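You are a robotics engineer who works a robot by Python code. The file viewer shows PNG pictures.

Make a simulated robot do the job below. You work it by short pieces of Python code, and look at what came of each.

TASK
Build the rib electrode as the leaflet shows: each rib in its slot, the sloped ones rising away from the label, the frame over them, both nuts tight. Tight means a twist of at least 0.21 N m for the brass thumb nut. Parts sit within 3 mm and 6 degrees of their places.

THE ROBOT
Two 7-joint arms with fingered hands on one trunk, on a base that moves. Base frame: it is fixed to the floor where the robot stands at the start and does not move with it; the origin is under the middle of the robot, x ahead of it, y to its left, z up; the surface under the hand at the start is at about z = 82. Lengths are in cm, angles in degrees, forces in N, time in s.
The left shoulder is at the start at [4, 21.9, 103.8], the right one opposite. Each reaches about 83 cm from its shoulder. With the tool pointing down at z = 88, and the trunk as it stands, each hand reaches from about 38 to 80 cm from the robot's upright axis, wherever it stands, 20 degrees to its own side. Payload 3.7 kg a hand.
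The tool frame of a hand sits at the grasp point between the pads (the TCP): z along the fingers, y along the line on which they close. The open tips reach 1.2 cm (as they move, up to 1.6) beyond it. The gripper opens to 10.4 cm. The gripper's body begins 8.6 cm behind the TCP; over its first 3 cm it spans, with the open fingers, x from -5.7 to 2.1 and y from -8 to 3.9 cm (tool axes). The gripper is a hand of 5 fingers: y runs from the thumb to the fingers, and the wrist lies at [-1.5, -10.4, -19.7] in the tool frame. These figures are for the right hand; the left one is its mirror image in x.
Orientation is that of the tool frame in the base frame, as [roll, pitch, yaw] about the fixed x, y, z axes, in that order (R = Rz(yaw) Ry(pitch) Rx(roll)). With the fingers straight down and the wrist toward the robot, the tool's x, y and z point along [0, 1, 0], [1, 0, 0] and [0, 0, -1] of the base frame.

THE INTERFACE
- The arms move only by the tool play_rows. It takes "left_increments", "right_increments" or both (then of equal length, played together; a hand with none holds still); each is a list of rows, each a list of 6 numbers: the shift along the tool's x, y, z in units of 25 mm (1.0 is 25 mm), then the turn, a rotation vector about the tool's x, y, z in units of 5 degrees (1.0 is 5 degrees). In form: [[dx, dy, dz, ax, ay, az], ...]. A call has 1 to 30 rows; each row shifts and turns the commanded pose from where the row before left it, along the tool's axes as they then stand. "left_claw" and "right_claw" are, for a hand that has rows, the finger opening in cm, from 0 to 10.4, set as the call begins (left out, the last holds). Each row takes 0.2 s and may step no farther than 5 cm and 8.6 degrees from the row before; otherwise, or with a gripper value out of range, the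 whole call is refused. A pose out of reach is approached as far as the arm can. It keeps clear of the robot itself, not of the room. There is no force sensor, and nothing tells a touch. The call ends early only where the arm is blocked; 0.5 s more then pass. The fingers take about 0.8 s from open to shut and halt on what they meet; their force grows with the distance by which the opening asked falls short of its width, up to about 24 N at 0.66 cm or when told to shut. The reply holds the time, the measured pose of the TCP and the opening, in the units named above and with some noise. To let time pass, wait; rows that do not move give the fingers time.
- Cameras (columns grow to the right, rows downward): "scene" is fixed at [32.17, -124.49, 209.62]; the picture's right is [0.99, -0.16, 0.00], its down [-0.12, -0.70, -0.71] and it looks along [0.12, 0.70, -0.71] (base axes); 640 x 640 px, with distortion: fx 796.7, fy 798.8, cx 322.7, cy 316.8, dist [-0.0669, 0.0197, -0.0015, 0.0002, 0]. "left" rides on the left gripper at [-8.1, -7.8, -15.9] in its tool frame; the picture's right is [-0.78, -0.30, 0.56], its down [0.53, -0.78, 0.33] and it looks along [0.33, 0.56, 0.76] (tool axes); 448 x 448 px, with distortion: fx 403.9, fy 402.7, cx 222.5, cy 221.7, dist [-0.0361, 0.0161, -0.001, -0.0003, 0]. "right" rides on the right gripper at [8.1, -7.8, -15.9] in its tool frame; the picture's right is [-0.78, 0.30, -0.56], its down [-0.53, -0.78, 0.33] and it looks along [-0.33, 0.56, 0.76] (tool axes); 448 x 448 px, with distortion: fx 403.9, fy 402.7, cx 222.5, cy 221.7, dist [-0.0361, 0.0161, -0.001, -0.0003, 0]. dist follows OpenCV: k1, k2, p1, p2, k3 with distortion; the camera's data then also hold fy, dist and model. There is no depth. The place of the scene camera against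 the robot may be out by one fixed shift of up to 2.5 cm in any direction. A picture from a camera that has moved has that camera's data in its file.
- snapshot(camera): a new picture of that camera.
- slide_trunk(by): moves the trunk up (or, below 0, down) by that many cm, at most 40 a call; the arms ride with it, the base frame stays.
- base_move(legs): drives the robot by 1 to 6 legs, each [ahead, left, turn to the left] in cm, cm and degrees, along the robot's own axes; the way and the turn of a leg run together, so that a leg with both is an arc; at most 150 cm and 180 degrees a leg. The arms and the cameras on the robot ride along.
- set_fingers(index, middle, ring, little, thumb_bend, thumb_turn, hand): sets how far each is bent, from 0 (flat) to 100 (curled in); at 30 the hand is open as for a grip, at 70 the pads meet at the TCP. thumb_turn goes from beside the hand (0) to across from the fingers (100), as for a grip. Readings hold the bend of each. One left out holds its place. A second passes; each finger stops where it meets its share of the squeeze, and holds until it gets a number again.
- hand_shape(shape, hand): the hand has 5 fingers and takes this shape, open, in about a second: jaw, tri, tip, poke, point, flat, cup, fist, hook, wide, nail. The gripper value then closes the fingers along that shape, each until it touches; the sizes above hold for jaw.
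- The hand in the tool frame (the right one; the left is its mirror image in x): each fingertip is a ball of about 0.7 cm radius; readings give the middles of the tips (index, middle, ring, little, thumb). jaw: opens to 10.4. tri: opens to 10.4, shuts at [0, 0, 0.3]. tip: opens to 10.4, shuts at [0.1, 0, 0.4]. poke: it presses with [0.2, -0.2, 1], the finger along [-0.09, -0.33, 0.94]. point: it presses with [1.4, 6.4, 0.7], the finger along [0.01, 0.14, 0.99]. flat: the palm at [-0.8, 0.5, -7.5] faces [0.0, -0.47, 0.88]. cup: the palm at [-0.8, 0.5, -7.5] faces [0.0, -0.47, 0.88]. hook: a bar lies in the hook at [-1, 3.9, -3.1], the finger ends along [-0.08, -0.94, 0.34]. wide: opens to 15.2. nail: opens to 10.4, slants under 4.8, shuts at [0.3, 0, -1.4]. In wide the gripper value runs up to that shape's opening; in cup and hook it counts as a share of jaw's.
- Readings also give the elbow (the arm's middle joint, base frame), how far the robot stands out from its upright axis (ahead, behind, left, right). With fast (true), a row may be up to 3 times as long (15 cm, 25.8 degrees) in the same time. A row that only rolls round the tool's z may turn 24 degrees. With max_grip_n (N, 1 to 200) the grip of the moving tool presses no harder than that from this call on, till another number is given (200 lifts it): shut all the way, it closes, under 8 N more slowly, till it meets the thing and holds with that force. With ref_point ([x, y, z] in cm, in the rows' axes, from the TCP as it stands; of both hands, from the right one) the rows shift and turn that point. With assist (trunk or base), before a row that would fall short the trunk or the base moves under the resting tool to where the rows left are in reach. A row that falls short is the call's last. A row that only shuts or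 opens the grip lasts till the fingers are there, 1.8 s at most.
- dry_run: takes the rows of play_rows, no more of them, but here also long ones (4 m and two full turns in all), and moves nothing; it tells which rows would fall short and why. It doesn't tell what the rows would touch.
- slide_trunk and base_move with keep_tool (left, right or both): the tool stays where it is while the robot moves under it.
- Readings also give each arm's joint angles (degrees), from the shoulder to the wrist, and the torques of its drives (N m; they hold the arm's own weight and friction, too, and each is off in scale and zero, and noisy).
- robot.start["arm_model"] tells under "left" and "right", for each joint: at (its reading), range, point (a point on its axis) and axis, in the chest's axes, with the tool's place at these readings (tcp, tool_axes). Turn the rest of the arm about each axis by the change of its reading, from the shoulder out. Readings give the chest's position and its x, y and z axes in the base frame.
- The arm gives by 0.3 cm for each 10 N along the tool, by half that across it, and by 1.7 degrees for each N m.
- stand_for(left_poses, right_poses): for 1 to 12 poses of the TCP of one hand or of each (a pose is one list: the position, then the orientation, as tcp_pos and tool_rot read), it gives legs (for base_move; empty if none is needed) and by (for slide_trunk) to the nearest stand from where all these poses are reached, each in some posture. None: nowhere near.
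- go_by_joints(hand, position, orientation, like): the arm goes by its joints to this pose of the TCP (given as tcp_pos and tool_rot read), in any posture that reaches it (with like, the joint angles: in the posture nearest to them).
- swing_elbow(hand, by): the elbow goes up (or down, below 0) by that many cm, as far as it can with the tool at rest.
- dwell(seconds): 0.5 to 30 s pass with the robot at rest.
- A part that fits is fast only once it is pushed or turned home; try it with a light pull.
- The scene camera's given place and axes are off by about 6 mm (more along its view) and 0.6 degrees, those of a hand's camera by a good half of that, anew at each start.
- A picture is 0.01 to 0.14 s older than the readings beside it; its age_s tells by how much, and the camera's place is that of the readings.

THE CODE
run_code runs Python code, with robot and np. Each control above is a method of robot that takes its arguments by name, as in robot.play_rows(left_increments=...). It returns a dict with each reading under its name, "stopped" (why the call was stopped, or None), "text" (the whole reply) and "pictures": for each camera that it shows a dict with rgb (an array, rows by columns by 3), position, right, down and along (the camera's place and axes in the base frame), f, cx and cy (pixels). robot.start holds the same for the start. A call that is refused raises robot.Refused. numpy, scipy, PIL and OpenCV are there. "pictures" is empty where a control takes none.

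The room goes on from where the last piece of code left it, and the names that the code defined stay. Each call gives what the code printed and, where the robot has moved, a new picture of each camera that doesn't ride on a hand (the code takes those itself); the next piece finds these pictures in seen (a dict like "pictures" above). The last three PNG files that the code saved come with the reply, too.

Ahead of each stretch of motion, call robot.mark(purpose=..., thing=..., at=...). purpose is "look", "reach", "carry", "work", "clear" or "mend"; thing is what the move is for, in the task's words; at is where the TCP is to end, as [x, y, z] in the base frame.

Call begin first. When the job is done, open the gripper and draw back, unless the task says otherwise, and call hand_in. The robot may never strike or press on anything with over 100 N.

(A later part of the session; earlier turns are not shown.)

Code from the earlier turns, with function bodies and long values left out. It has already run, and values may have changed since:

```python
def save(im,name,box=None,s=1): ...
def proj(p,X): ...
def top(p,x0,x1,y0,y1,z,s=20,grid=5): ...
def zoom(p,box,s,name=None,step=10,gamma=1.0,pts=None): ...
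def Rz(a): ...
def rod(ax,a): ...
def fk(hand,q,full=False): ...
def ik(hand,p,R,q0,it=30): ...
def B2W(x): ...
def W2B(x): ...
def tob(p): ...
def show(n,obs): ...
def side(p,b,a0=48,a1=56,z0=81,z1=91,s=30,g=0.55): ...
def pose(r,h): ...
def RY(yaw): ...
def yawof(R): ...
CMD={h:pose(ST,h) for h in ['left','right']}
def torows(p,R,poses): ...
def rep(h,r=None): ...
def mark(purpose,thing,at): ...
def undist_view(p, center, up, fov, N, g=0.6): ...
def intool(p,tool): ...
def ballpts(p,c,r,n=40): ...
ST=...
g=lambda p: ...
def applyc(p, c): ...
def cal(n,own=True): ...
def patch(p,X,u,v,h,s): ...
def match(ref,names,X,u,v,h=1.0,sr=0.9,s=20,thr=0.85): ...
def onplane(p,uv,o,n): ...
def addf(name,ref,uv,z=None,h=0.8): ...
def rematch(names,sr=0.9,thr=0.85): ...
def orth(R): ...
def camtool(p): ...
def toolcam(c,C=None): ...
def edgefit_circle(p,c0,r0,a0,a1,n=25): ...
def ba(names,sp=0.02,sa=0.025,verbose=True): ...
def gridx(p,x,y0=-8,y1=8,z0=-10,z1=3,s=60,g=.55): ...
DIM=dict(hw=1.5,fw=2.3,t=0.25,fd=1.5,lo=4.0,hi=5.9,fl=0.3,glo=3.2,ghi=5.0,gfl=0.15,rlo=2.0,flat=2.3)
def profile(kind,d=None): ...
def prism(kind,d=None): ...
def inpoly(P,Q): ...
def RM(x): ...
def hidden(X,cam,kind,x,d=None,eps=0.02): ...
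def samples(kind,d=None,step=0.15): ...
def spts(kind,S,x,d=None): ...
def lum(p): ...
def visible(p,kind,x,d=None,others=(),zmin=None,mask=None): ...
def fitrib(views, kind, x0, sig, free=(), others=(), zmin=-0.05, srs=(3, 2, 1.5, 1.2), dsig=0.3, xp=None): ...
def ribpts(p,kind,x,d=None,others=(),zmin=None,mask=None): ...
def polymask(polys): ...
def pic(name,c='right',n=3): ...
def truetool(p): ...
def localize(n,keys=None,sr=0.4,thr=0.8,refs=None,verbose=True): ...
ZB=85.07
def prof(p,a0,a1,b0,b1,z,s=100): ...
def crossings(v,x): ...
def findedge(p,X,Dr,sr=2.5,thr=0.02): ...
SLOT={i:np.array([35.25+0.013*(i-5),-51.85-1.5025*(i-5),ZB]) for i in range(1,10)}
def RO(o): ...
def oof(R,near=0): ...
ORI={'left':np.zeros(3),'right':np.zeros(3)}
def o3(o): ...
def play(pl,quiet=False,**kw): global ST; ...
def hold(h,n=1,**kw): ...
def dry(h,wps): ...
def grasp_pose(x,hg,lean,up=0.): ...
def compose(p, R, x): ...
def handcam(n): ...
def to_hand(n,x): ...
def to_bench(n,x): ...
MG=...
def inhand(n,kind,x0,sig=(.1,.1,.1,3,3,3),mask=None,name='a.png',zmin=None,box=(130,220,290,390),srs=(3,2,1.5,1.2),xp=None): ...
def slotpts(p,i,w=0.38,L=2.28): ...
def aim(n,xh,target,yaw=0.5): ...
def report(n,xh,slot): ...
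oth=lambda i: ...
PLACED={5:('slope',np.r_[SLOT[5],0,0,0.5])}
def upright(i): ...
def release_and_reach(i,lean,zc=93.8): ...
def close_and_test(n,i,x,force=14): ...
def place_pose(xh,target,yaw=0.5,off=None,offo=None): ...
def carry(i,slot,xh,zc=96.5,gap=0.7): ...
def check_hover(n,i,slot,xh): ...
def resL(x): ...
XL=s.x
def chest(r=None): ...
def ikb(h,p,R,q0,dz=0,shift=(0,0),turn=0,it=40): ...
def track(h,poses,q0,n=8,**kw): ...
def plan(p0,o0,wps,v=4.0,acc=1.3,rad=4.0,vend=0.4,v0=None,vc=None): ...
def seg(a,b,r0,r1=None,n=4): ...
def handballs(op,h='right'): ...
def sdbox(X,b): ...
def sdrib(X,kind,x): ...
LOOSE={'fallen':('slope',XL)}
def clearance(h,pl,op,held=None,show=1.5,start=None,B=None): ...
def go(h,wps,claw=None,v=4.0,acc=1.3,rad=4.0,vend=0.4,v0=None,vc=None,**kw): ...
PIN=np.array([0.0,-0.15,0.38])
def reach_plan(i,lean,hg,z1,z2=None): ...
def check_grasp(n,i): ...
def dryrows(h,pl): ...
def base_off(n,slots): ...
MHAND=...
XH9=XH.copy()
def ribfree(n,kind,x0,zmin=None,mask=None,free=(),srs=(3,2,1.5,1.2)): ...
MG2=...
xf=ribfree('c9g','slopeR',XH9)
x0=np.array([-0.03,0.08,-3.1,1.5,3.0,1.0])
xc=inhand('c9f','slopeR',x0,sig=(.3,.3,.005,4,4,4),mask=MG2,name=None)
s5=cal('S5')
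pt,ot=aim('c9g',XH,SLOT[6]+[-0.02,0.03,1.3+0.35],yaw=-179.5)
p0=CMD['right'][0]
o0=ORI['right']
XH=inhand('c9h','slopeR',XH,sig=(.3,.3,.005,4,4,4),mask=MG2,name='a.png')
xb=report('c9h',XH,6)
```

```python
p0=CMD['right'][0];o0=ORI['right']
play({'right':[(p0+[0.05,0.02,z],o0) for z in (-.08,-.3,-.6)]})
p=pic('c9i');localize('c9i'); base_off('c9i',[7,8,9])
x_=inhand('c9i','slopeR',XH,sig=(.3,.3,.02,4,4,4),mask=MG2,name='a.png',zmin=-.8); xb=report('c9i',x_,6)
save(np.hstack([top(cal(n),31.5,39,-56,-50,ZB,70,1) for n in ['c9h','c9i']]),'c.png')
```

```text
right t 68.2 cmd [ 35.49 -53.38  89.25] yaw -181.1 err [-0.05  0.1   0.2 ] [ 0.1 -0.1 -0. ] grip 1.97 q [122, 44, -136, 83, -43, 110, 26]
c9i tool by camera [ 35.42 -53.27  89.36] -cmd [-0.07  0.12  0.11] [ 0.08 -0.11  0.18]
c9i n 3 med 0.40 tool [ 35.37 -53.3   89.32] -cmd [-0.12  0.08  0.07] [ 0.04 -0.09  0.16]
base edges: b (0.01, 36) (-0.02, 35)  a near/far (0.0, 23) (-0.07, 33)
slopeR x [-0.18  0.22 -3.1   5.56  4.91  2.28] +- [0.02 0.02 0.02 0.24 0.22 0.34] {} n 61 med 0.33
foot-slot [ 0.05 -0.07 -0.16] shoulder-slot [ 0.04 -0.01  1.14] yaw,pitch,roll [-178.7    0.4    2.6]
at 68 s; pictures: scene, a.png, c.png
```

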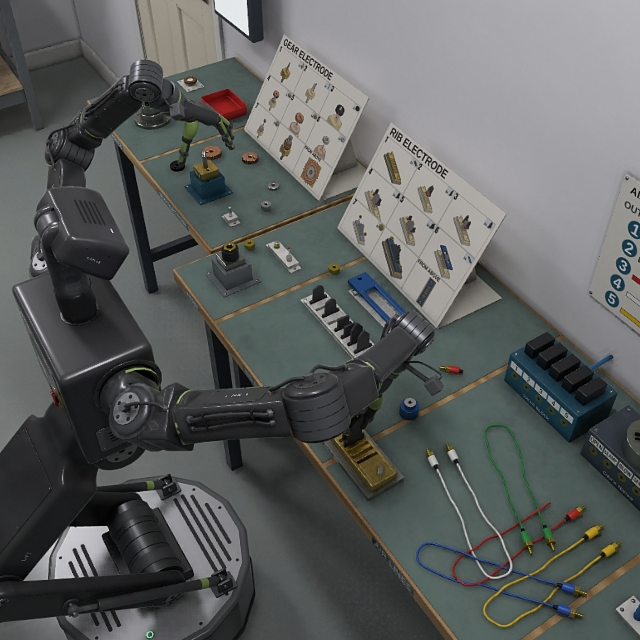

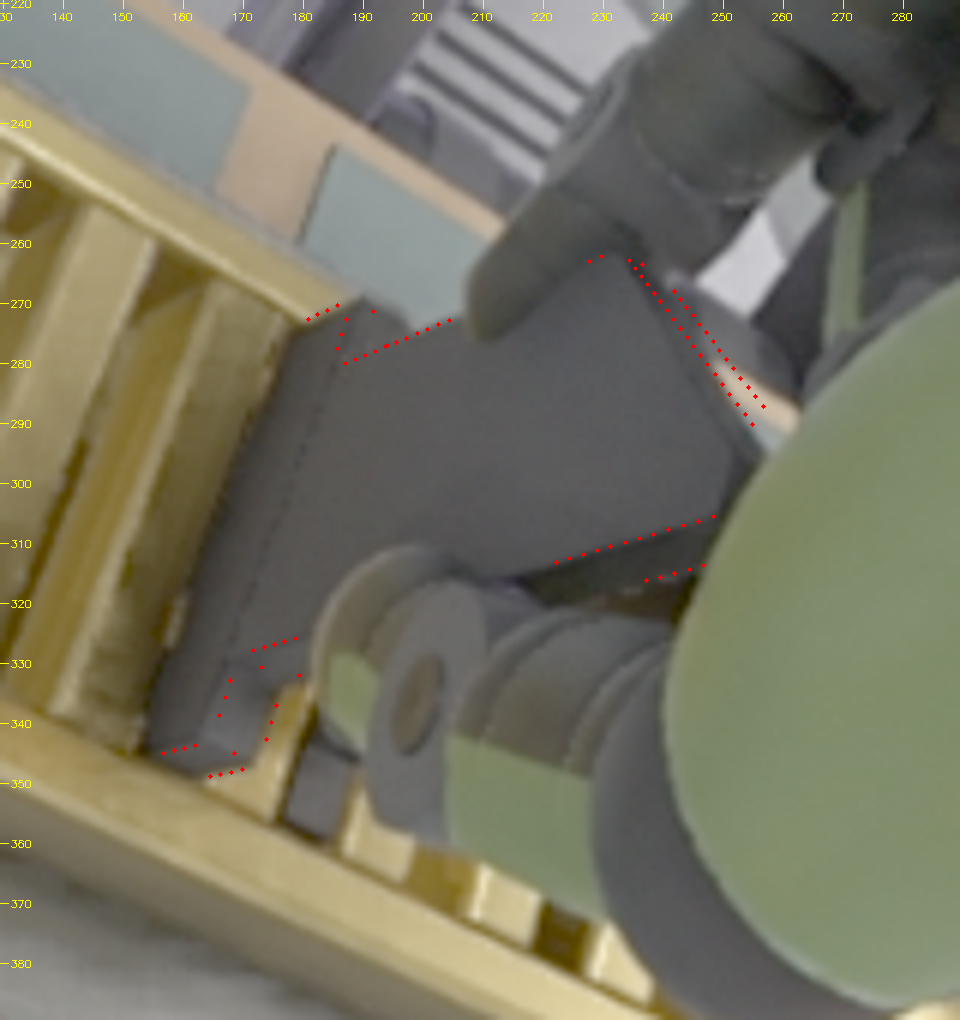

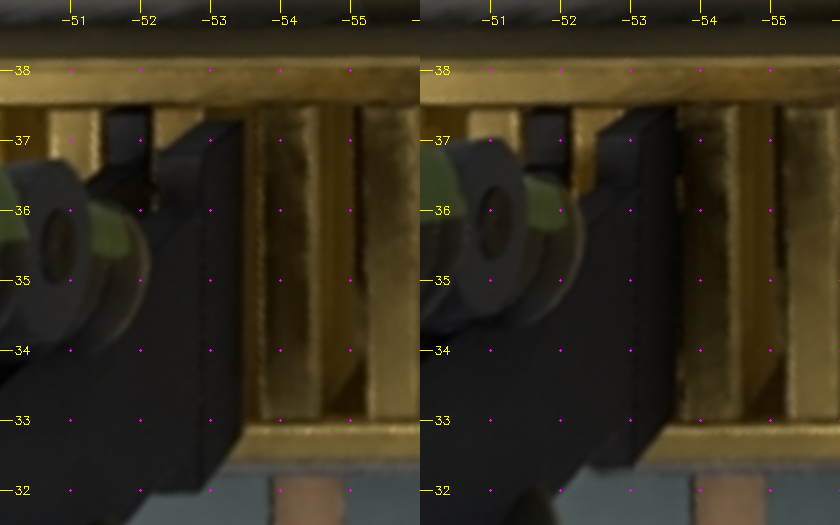

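```python
p0=CMD['right'][0];o0=ORI['right']
play({'right':[(p0+[0.0,-0.06,z],o0) for z in (-.2,-.5,-.8,-1.0)]})
p=pic('c9j');localize('c9j'); print(ST['right_fingertips'][0],ST['right_fingertips'][4],ST['right_joint torques'])
a=zoom(p,(130,230,290,390),4.4,gamma=.45)
save(np.hstack([a,top(cal('c9j'),30,40.06,-57,-49,ZB,70,1)[:704]]),'a.png')
```

```text
right t 69.3 cmd [ 35.49 -53.44  88.25] yaw -181.1 err [-0.17  0.29  0.04] [ 0.1 -0.1 -0. ] grip 1.98 q [121, 44, -136, 83, -44, 108, 26]
c9j tool by camera [ 35.42 -53.25  88.15] -cmd [-0.07  0.2  -0.09] [ 0.18 -0.13  0.12]
c9j n 2 med 0.84 tool [ 35.31 -53.28  88.18] -cmd [-0.19  0.16 -0.06] [ 0.15 -0.08  0.1 ]
[0.1, 1.45, 0.41] [0.08, -1.85, 0.18] [13.76, -4.52, 4.35, -2.81, 0.13, 0.26, -0.09]
at 69 s; pictures: scene, a.png
```

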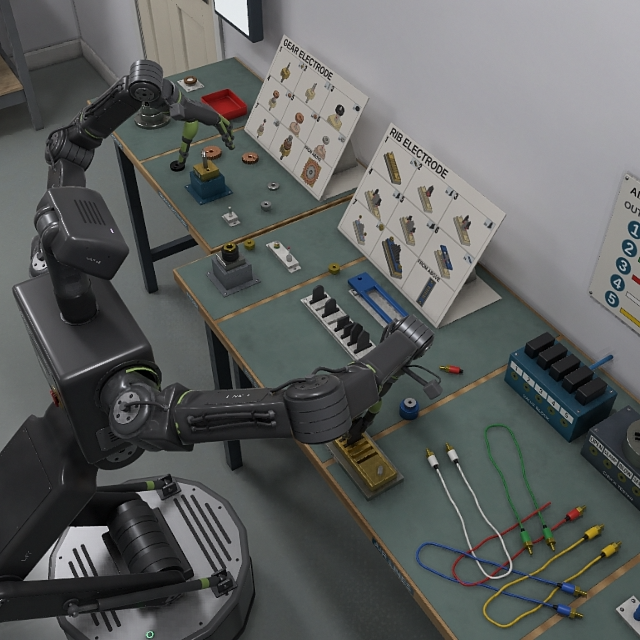

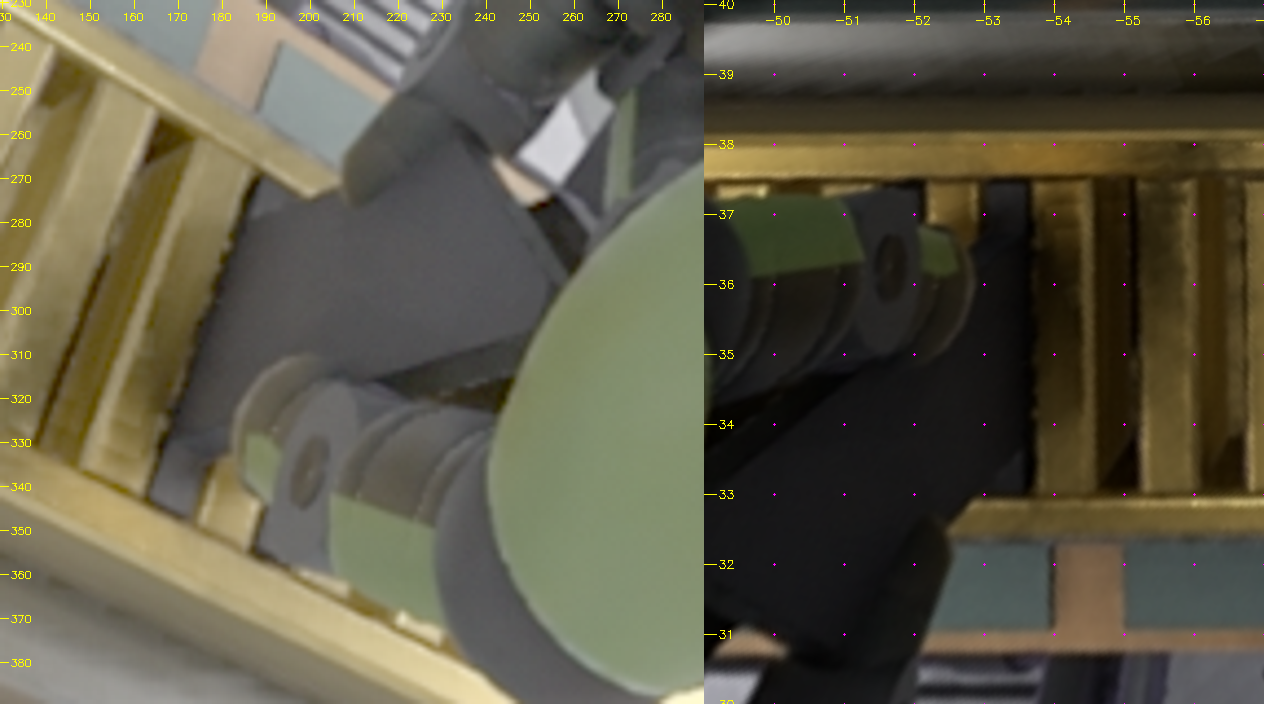

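```python
PLACED[6]=('slope',np.r_[SLOT[6],0,0,0.5])
# refine the lying rib from two hand views
ML=polymask([[(0,175),(0,448),(448,448),(448,260),(150,250),(100,226),(42,199)]])
xl,dl=fitrib([(cal('c2'),ML),(cal('c9'),polymask([[(0,0),(448,0),(448,400),(0,400)]]))],'slope',XL,[.2,.2,.1,2,2,2],free=('hw','fw','lo','hi','fl','fd'),zmin=None)
R_=RM(xl); print('tip',(xl[:3]+R_@[1.2,-.25,dl['hi']]).round(2),'pinch',(xl[:3]+R_@[0,0,2.6]).round(2))
def grasp_lying(x,hg,rel,back=0.):
    Rr=RM(x); R=Rr@Rz(180)@RO((0,rel,0)); p=x[:3]+Rr@np.array([0,0,hg])-R@PIN+[0,0,back]
    return p,oof(R,-90)
for rel in [-58,-54,-50,-46]:
    pg,og=grasp_lying(xl,2.6,rel); print(rel,pg.round(2),og.round(1))
    p0=CMD['right'][0];o0=ORI['right']
    dry('right',[([p0[0],p0[1],95],o0),([40,-48,95],(-120,20,0)),(pg+[0,0,5],og),(pg,og)])
    pp=SLOT[4]+[0,0,2.85]
    dry('right',[([p0[0],p0[1],95],o0),([40,-48,95],(-120,20,0)),(pg+[0,0,5],og),(pg+[-2,-1,10],(-110,0,0)),(pp+[0,0,8],(-179.5,rel,0)),(pp,(-179.5,rel,0))])
    clearance('right',[(pg,og)],4.4,start=(pg+[0,0,5],og),show=2)
    clearance('right',[(pp,(-179.5,rel,0))],4.4,start=(pp+[0,0,5],(-179.5,rel,0)),show=2)
```

```text
slope x [ 40.15 -45.18  83.53  73.87  83.72  69.93] +- [0.01 0.01 0.02 0.6  0.54 0.47] {'hw': 1.46, 'fw': 2.21, 'lo': 3.97, 'hi': 6.19, 'fl': 0.52, 'fd': 1.45} n 217 med 0.22
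tip [ 45.93 -43.11  82.1 ] pinch [ 42.67 -44.81  83.02]
-58 [ 42.95 -44.92  83.29] [-81.8  43.3   1.2]
every row is in reach
right hand would fall short: row 5 (row 5: joint 3, 6 at its end (1 is at the shoulder); short by 0.6 cm and 8.0 degrees; another posture of the arm reaches the last pose; with assist the robot looks for a place from which the rows are in reach)
1 rows; hand/table 0.31 (row 1.8, part [0.0, 3.0, 0.4]); hand/holder 0.98 (row 1.8, part [0.7, 3.9, -5.1]); hand/fallen 0.65 (row 1.8, part [0.0, -3.0, 0.3])
1 rows; hand/brass 0.97 (row 1.8, part [-4.1, 3.2, -4.5]); hand/studL 0.37 (row 1.8, part [-4.1, -0.4, -6.3]); hand/slot5 1.08 (row 0.9, part [0.0, 3.0, 0.4])
-54 [ 42.97 -44.92  83.28] [-81.8  47.3   1.2]
every row is in reach
every row is in reach
1 rows; hand/table 0.31 (row 1.8, part [0.0, 3.0, 0.4]); hand/holder 0.78 (row 1.8, part [0.7, 3.9, -5.1]); hand/fallen 0.65 (row 1.8, part [0.0, -3.0, 0.3])
1 rows; hand/brass 1.38 (row 1.8, part [-4.1, 3.2, -4.5]); hand/studL 0.67 (row 1.8, part [-4.1, -0.4, -6.3]); hand/slot5 1.09 (row 0.9, part [0.0, 3.0, 0.4])
-50 [ 42.99 -44.92  83.26] [-81.8  51.3   1.2]
right hand would fall short: row 3 (row 3: joint 3, 6 at its end (1 is at the shoulder); short by 3.5 cm and 22.0 degrees; another posture of the arm reaches the last pose; with assist the robot looks for a place from which the rows are in reach)
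right hand would fall short: row 3 (row 3: joint 3, 6 at its end (1 is at the shoulder); short by 3.5 cm and 22.0 degrees; another posture of the arm reaches the last pose; with assist the robot looks for a place from which the rows are in reach)
1 rows; hand/table 0.31 (row 1.8, part [0.0, 3.0, 0.4]); hand/frame 0.94 (row 1.8, part [8.5, -8.4, -16.8]); hand/holder 0.64 (row 1.8, part [0.7, 3.9, -5.1]); hand/fallen 0.65 (row 1.8, part [0.0, -3.0, 0.3])
1 rows; hand/brass 1.79 (row 1.8, part [-4.1, 3.2, -4.5]); hand/studL 1.09 (row 1.8, part [-4.1, -0.4, -6.3]); hand/slot5 1.10 (row 0.9, part [0.0, 3.0, 0.4])
-46 [ 43.   -44.92  83.23] [-81.8  55.3   1.2]
right hand would fall short: row 3, 4 (row 3: joint 3, 6 at its end (1 is at the shoulder); short by 5.1 cm and 34.0 degrees; another posture of the arm reaches the last pose; with assist the robot looks for a place from which the rows are in reach)
right hand would fall short: row 3, 4 (row 3: joint 3, 6 at its end (1 is at the shoulder); short by 5.1 cm and 34.0 degrees; another posture of the arm reaches the last pose; with assist the robot looks for a place from which the rows are in reach)
1 rows; hand/table 0.31 (row 1.8, part [0.0, 3.0, 0.4]); hand/frame -0.37 (row 1.8, part [8.5, -8.4, -16.8]); hand/holder 0.57 (row 1.4, part [0.4, 4.6, -3.8]); hand/fallen 0.65 (row 1.8, part [0.0, -3.0, 0.3])
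1 rows; hand/brass 1.88 (row 1.8, part [0.0, 3.0, 0.4]); hand/studL 1.53 (row 1.8, part [-4.1, -0.1, -5.4]); hand/slot5 1.11 (row 0.9, part [0.0, 3.0, 0.4])
at 69 s; pictures: scene
```

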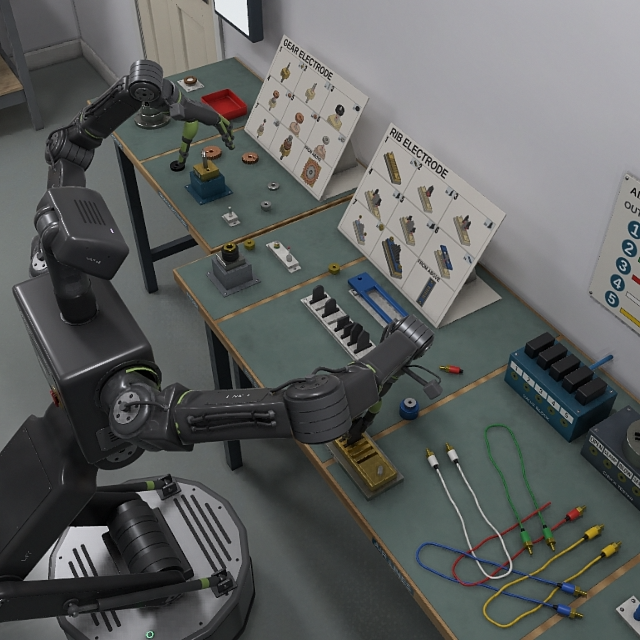

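```python
for n in ['c9','c9b']:
    x0=np.array([-0.16,0.3,-3.27,5.3,1.2,0])
    x,d_=fitrib([(handcam(n),MG)],'slopeR',x0,(.3,.3,.005,4,4,4),zmin=None,free=('hw','fw','lo','hi','fl','fd','t'))
for n in ['b2','b3']:
    x,d_=fitrib([(handcam(n),MG)],'slope',[-0.19,-0.42,-2.98,-10.3,2.12,-0.12],(.3,.3,.005,4,4,4),zmin=None,free=('hw','fw','lo','hi','fl','fd','t'))
DIM.update(fd=1.48,hw=1.45,fw=2.21)
for n in ['c9b','c9c','c9d','c9e']:
    x0=np.array([-0.16,0.3 if n!='c9c' else .5,-3.27,5.3 if n!='c9c' else 9.5,1.5,0])
    x=inhand(n,'slopeR',x0,sig=(.3,.3,.005,4,4,4),name='a.png' if n=='c9b' else None); report(n,x,6)
```

```text
slopeR x [-0.2   0.31 -3.27  6.12  2.39 -1.08] +- [0.02 0.02 0.   1.15 0.92 0.54] {'hw': 1.47, 'fw': 2.22, 'lo': 3.89, 'hi': 6.08, 'fl': 0.43, 'fd': 1.36, 't': 0.27} n 128 med 0.17
slopeR x [-0.2   0.33 -3.27  5.93  1.53 -0.21] +- [0.01 0.02 0.   1.35 1.07 0.53] {'hw': 1.43, 'fw': 2.2, 'lo': 3.95, 'hi': 6.15, 'fl': 0.46, 'fd': 1.3, 't': 0.27} n 126 med 0.11
slope x [-0.21 -0.4  -2.98 -9.89  2.5  -0.86] +- [0.03 0.02 0.   0.63 1.18 0.52] {'hw': 1.47, 'fw': 2.22, 'lo': 4.03, 'hi': 6.1, 'fl': 0.56, 'fd': 1.2, 't': 0.24} n 132 med 0.17
slope x [-0.21 -0.42 -2.98 -9.73  3.4  -0.83] +- [0.03 0.02 0.   0.63 1.12 0.53] {'hw': 1.46, 'fw': 2.29, 'lo': 3.91, 'hi': 6.03, 'fl': 0.58, 'fd': 1.28, 't': 0.24} n 130 med 0.14
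slopeR x [-0.17  0.3  -3.27  4.71  0.9  -0.  ] +- [0.01 0.01 0.   0.12 0.13 0.2 ] {} n 123 med 0.20
foot-slot [-0.11 -0.05  0.4 ] shoulder-slot [-0.1  -0.06  1.88] yaw,pitch,roll [179.9  -0.5  -0.6]
slopeR x [-0.22  0.52 -3.27  9.42  1.64 -0.08] +- [0.01 0.01 0.   0.19 0.17 0.26] {} n 116 med 0.31
foot-slot [ 0.01 -0.1  -0.18] shoulder-slot [ 0.   -0.01  1.3 ] yaw,pitch,roll [-179.2    0.5    3.7]
slopeR x [-0.18  0.32 -3.27  5.94  1.39  0.36] +- [0.01 0.01 0.   0.16 0.15 0.22] {} n 116 med 0.19
foot-slot [-0.22  0.27  0.17] shoulder-slot [-0.2   0.16  1.65] yaw,pitch,roll [-179.    -0.7   -4.3]
slopeR x [-0.24  0.26 -3.27  4.57  1.96  0.74] +- [0.01 0.01 0.   0.12 0.13 0.2 ] {} n 117 med 0.20
foot-slot [-0.06  0.23  0.17] shoulder-slot [-0.07  0.18  1.65] yaw,pitch,roll [-178.8    0.4   -2. ]
at 69 s; pictures: a.png
```

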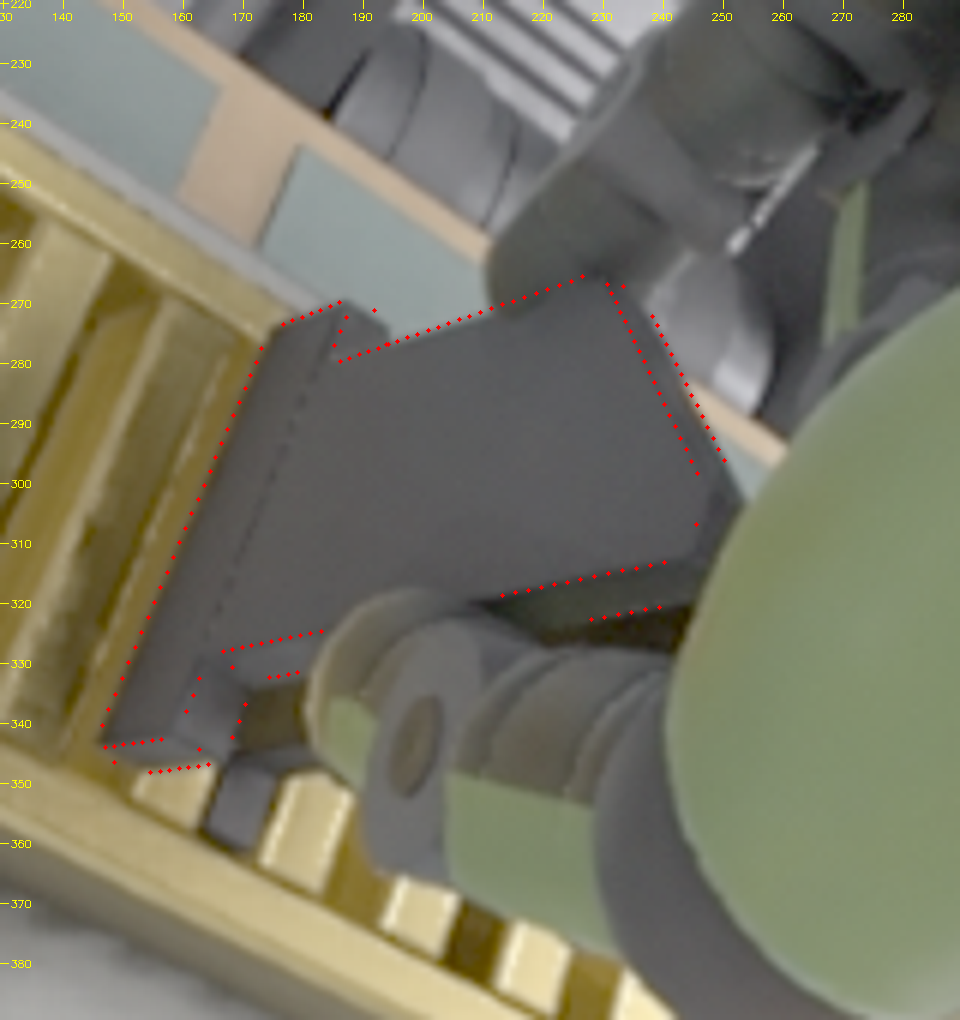

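```python
DIM.update(fd=1.38,hw=1.44)
save(np.hstack([top(cal(n),31.5,39,-54.5,-48.5,ZB,75,1) for n in ['b2','b3','b4']]),'c.png')
for z in (-2.98,-3.2):
  for n in ['b2','b3']:
    x=inhand(n,'slope',[-0.19,-0.42,z,-10.3,2.12,-0.12],sig=(.3,.3,.005,4,4,4),name=None); report(n,x,5)
# seated rib 5 and 6 from both sides: where does the fit put the shoulder?
x,d_=fitrib([(cal('c2'),MHAND&polymask([[(215,240),(448,100),(448,448),(195,448),(196,290)]])),(cal('c9'),polymask([[(160,290),(448,100),(448,448),(140,352),(150,335)]]))],'slope',np.r_[SLOT[5],0,0,.5],[.1,.1,.3,2,1,1],zmin=0.4); print(x[:3]-SLOT[5])
```

```text
slope x [ -0.19  -0.43  -2.98 -10.42   1.85  -0.21] +- [0.02 0.01 0.   0.11 0.28 0.2 ] {} n 134 med 0.27
foot-slot [0.03 0.12 1.43] shoulder-slot [0.05 0.09 2.81] yaw,pitch,roll [0.7 1.  1.1]
slope x [ -0.18  -0.44  -2.98 -10.49   1.71  -0.17] +- [0.02 0.01 0.   0.09 0.26 0.18] {} n 131 med 0.17
foot-slot [ 0.05 -0.05  0.14] shoulder-slot [ 0.03 -0.06  1.52] yaw,pitch,roll [ 0.2 -0.7  0.1]
slope x [-0.48 -0.35 -3.2  -8.06  6.98 -0.82] +- [0.02 0.01 0.   0.11 0.33 0.22] {} n 118 med 0.20
foot-slot [-0.38  0.3   1.23] shoulder-slot [-0.23  0.21  2.6 ] yaw,pitch,roll [0.8 6.1 3.5]
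slope x [-0.45 -0.31 -3.2  -7.74  6.54 -0.83] +- [0.02 0.01 0.   0.1  0.33 0.21] {} n 128 med 0.22
foot-slot [-0.34  0.17 -0.06] shoulder-slot [-0.24  0.11  1.32] yaw,pitch,roll [0.2 4.2 2.8]
slope x [ 35.18 -51.82  85.33   0.44   0.36   0.5 ] +- [0.02 0.02 0.06 0.3  0.53 0.18] {} n 167 med 0.18
[-0.06682208  0.02822957  0.25916107]
at 69 s; pictures: c.png
```

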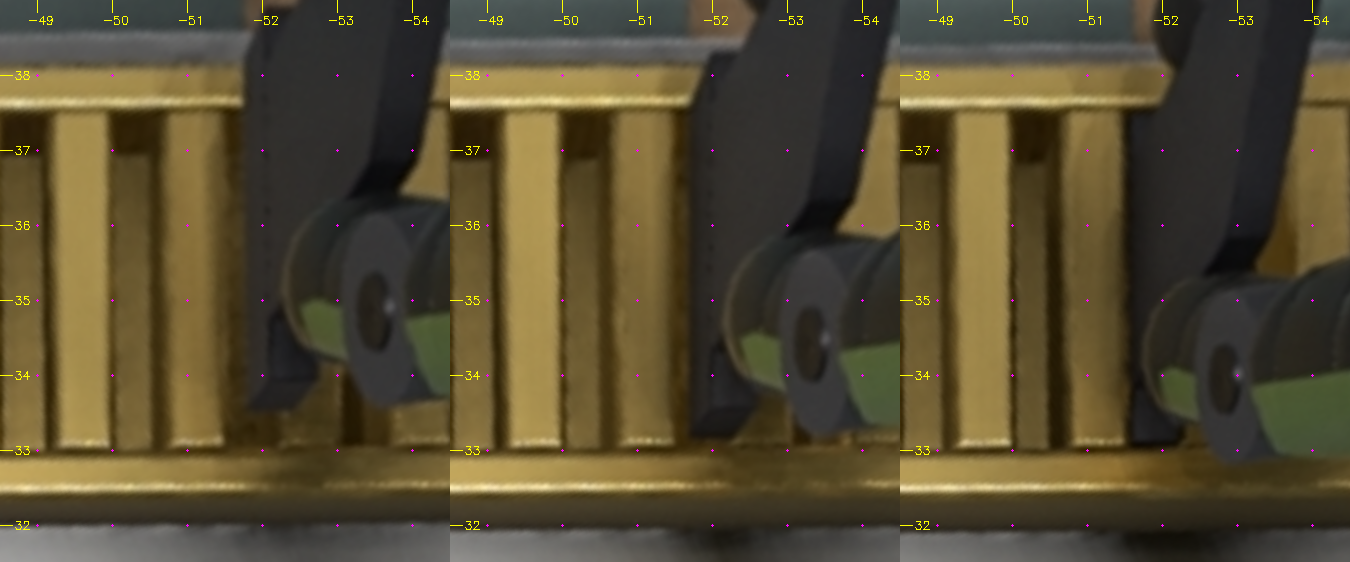

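```python
p0=CMD['right'][0]
mark('clear','reversed sloped rib in slot 6',p0+[0,0,10])
hold('right',right_claw=4.4)
z0=ST['chest position'][2]
ST=robot.slide_trunk(by=10); print(ST['stopped'],ST['chest position'],z0,ST['trunk travel left (down, up)'])
for h in CMD: CMD[h]=(CMD[h][0]+[0,0,10],CMD[h][1]); rep(h)
p=pic('t1');localize('t1');base_off('t1',[1,2,7,8,9]); save(p['rgb'],'r.png',None,2)
S6=pic('S6','scene',6); zoom(S6,(305,370,405,480),9,'b.png',gamma=.5)
```

```text
right t 70.8 cmd [ 35.49 -53.44  88.25] yaw -181.1 err [-0.07  0.26 -0.06] [ 0.1 -0.1 -0. ] grip 4.51 q [121, 45, -136, 83, -44, 108, 26]
None [4.06, -20.31, 114.33] 104.42 [-38.3, 8.8]
left t 72.6 cmd [ 39.   12.  122.6] yaw 0.0 err [-0.21  0.    0.01] [-0.1  0.1  0.2] grip 10.34 q [119, 64, -70, 102, 89, -104, 37]
right t 72.6 cmd [ 35.49 -53.44  98.25] yaw -181.1 err [-0.06  0.17 -0.12] [ 0.1 -0.1  0.1] grip 4.41 q [121, 45, -136, 83, -44, 108, 26]
t1 tool by camera [ 35.37 -53.4   98.11] -cmd [-0.12  0.05 -0.13] [ 0.26 -0.21  0.14]
t1 n 3 med 0.25 tool [ 35.32 -53.32  98.1 ] -cmd [-0.17  0.12 -0.14] [ 0.27 -0.19  0.11]
base edges: b (-0.01, 47) (0.02, 48)  a near/far (0.03, 28) (-0.06, 50)
at 73 s; pictures: scene, r.png, b.png
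```

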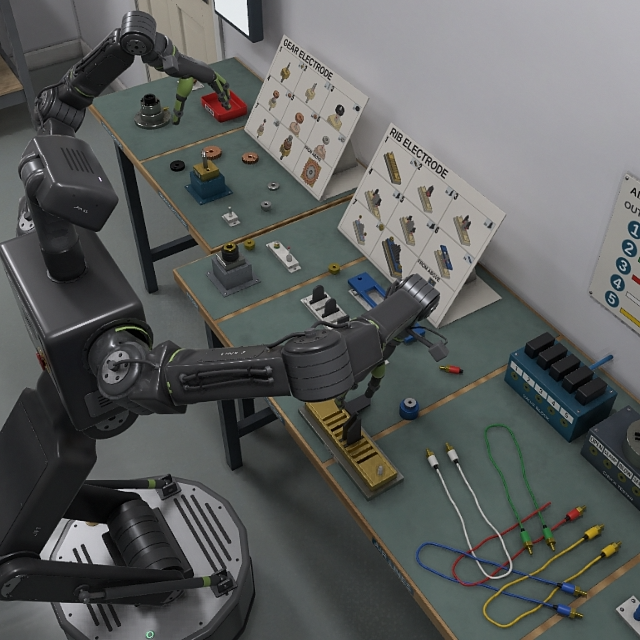

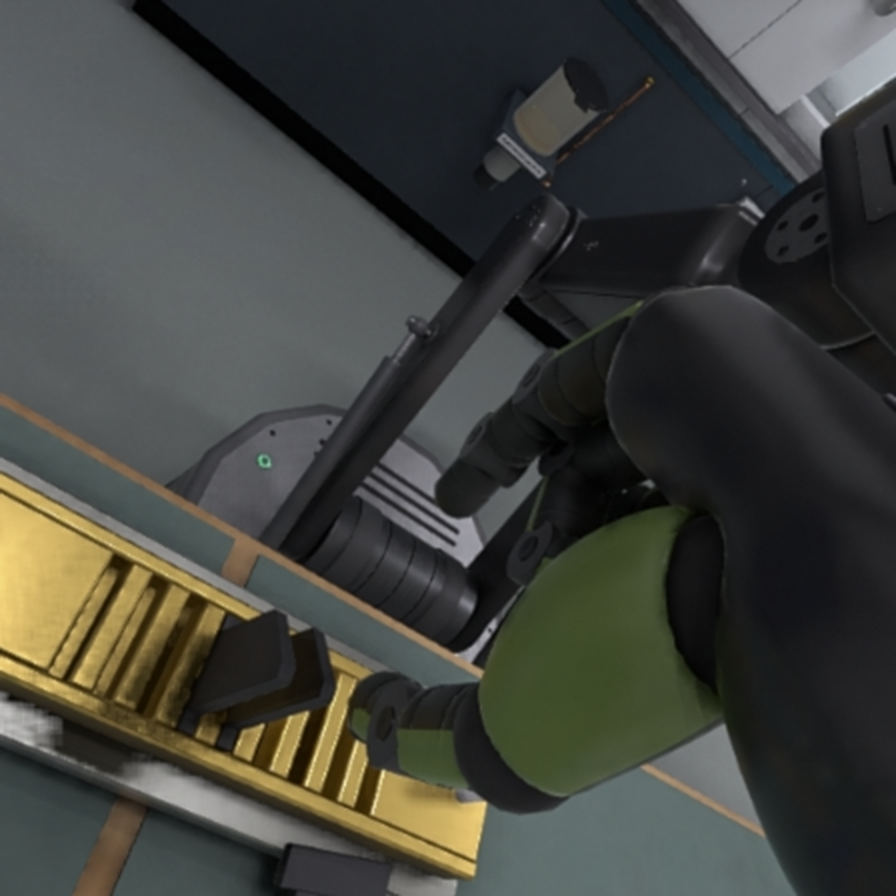

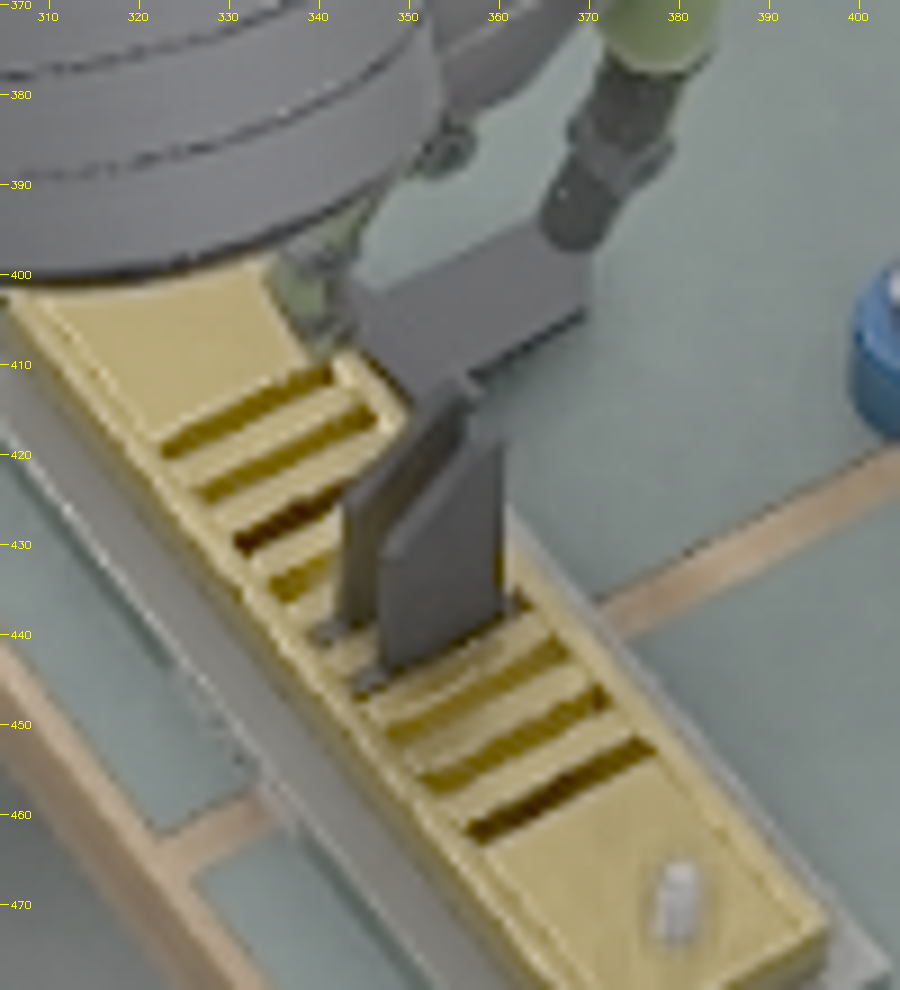

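```python
REL=-52
XLm=xl.copy(); XLm[2]-=0.08; LOOSE['fallen']=('slope',XLm)
pg,og=grasp_lying(XLm,2.6,REL); pg=pg-[-0.08,0.08,-0.08]
p0=CMD['right'][0];o0=ORI['right']
PL=plan(p0,o0,[([41.5,-46.5,95],(-105,30,0)),(pg+[0,0,6.5],og),(pg+[0,0,2.5],og)],v=4,acc=1.0,rad=[8,2.5],vend=.3,vc=[4,2])
clearance('right',PL+[(pg,og)],4.4,show=2); dryrows('right',PL+[(pg,og)])
print(track('right',PL[3::4]+[(pg,og)] if False else [(p,RO(o)) for p,o in PL[3::4]+[(pg,og)]],ST['right_joint angles'],n=3))
```

```text
21 rows; hand/table 0.31 (row 21.8, part [0.0, 3.0, 0.4]); hand/frame 1.60 (row 21.8, part [8.5, -8.4, -16.8]); hand/holder 0.61 (row 21.8, part [0.7, 3.9, -5.1]); hand/fallen 0.55 (row 21.8, part [0.0, -3.0, 0.3])
every row is in reach
[([119, 40, -134, 81, -48, 109, 10], 0.0), ([114, 33, -132, 76, -55, 111, -19], 0.0), ([109, 23, -132, 69, -63, 113, -49], 0.0), ([100, 9, -138, 53, -69, 115, -80], 0.0), ([91, 6, -136, 44, -75, 114, -87], 0.0), ([87, 5, -134, 40, -78, 113, -87], 0.0)]
at 73 s; pictures: scene
```

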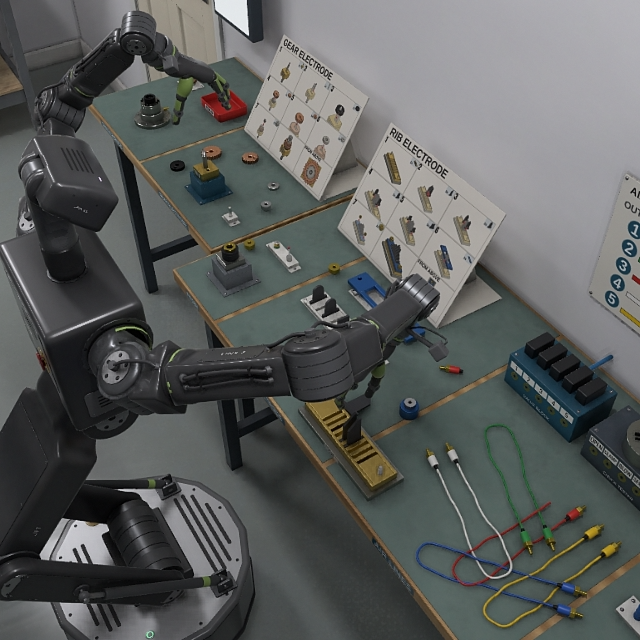

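```python
mark('mend','fallen sloped rib on the bench',pg)
play({'right':PL})
p=pic('f1');localize('f1'); save(p['rgb'],'r.png',None,2.5)
S7=pic('S7','scene',6); zoom(S7,(305,290,465,450),7,'b.png',gamma=.6)
```

```text
right t 77.1 cmd [ 43.06 -45.    85.77] yaw -81.8 err [-0.11  0.37 -0.17] [-0.2  0.1  0. ] grip 4.41 q [91, 6, -136, 46, -74, 114, -85]
f1 tool by camera [ 42.98 -44.7   85.58] -cmd [-0.08  0.3  -0.19] [-0.08  0.14  0.04]
f1 n 2 med 0.09 tool [ 42.95 -44.68  85.6 ] -cmd [-0.11  0.32 -0.16] [-0.1   0.15  0.01]
at 77 s; pictures: scene, r.png, b.png
```

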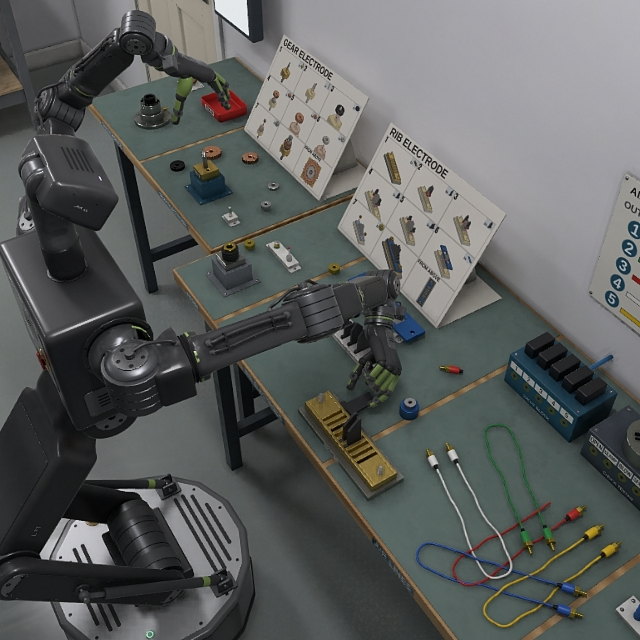

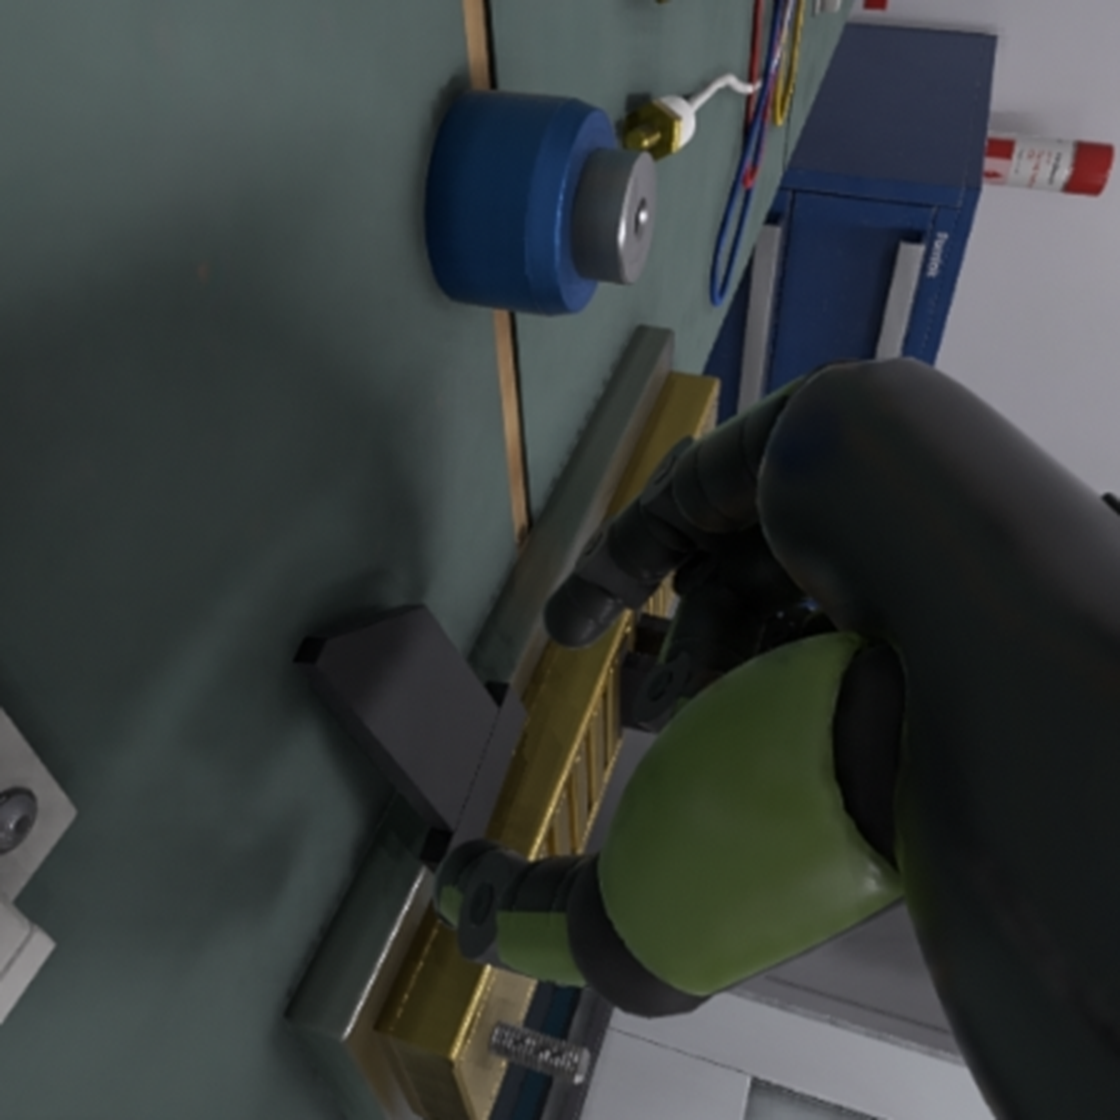

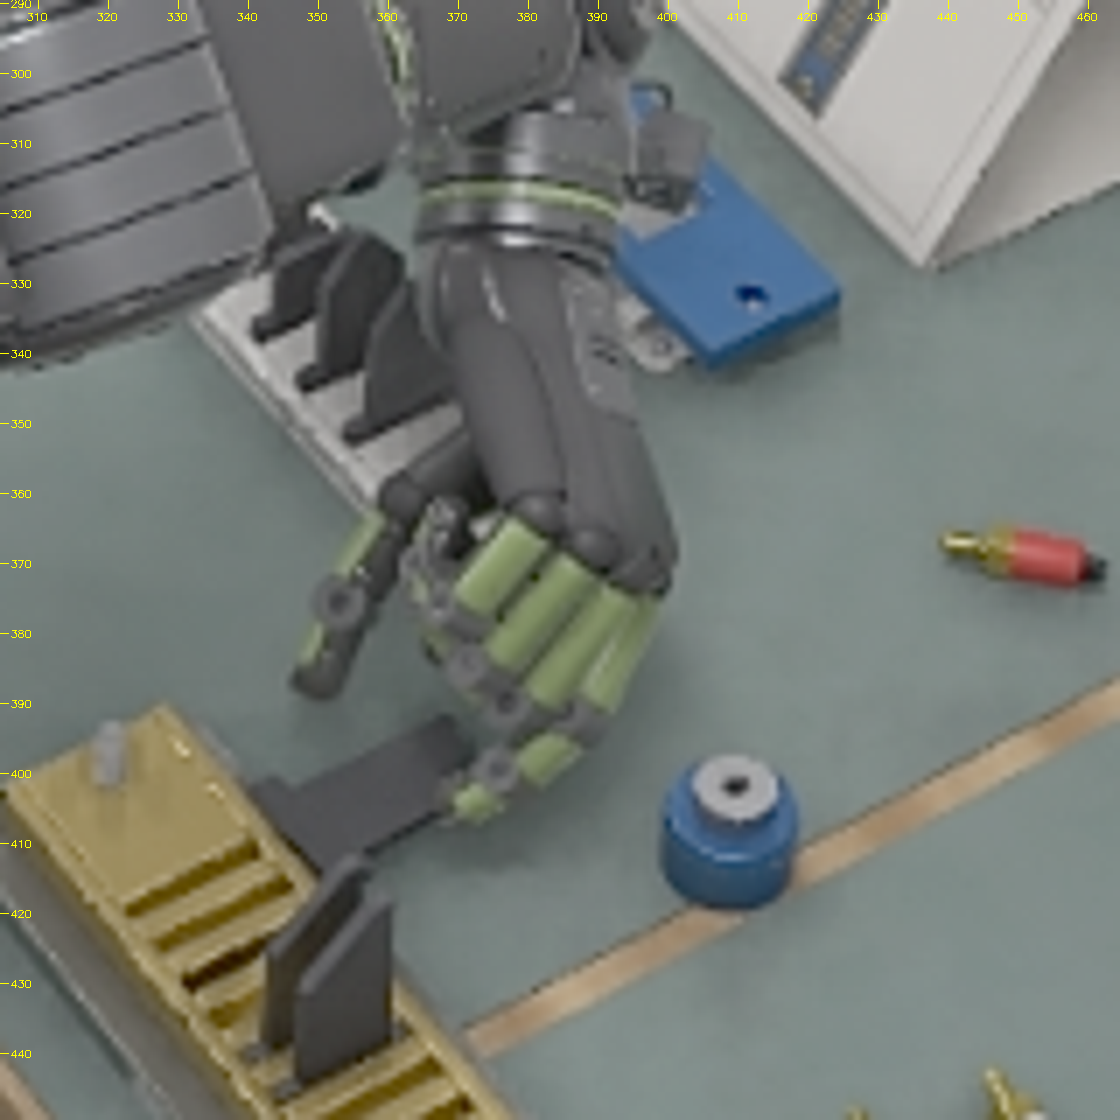

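```python
f1=cal('f1')
def boxpts(p,c,ha,hb,z0,z1,yaw=0.5):
    t=np.linspace(-1,1,60); P=[]
    for z in (z0,z1): P+=[(ha,hb*u,z) for u in t]+[(ha*u,hb,z) for u in t[::4]]
    P+=[(ha,s*hb,(z0+z1)/2+(z1-z0)/2*u) for s in (-1,1) for u in t[::8]]
    return proj(p,np.array(P)@Rz(yaw).T+[c[0],c[1],0])
pts=np.vstack([boxpts(f1,(35.27,-51.85),2.82,11.85,83.4,ZB),boxpts(f1,(35.25,-51.95),4.1,12.7,82,83.4),ribpts(f1,'slope',XLm)])
zoom(f1,(100,230,260,448),5.5,'a.png',gamma=.45,pts=pts)
zoom(f1,(180,110,310,260),7,'b.png',gamma=.45,pts=pts)
zoom(f1,(105,230,225,360),9,'c.png',gamma=.35)
```

```text
at 77 s; pictures: a.png, b.png, c.png
```

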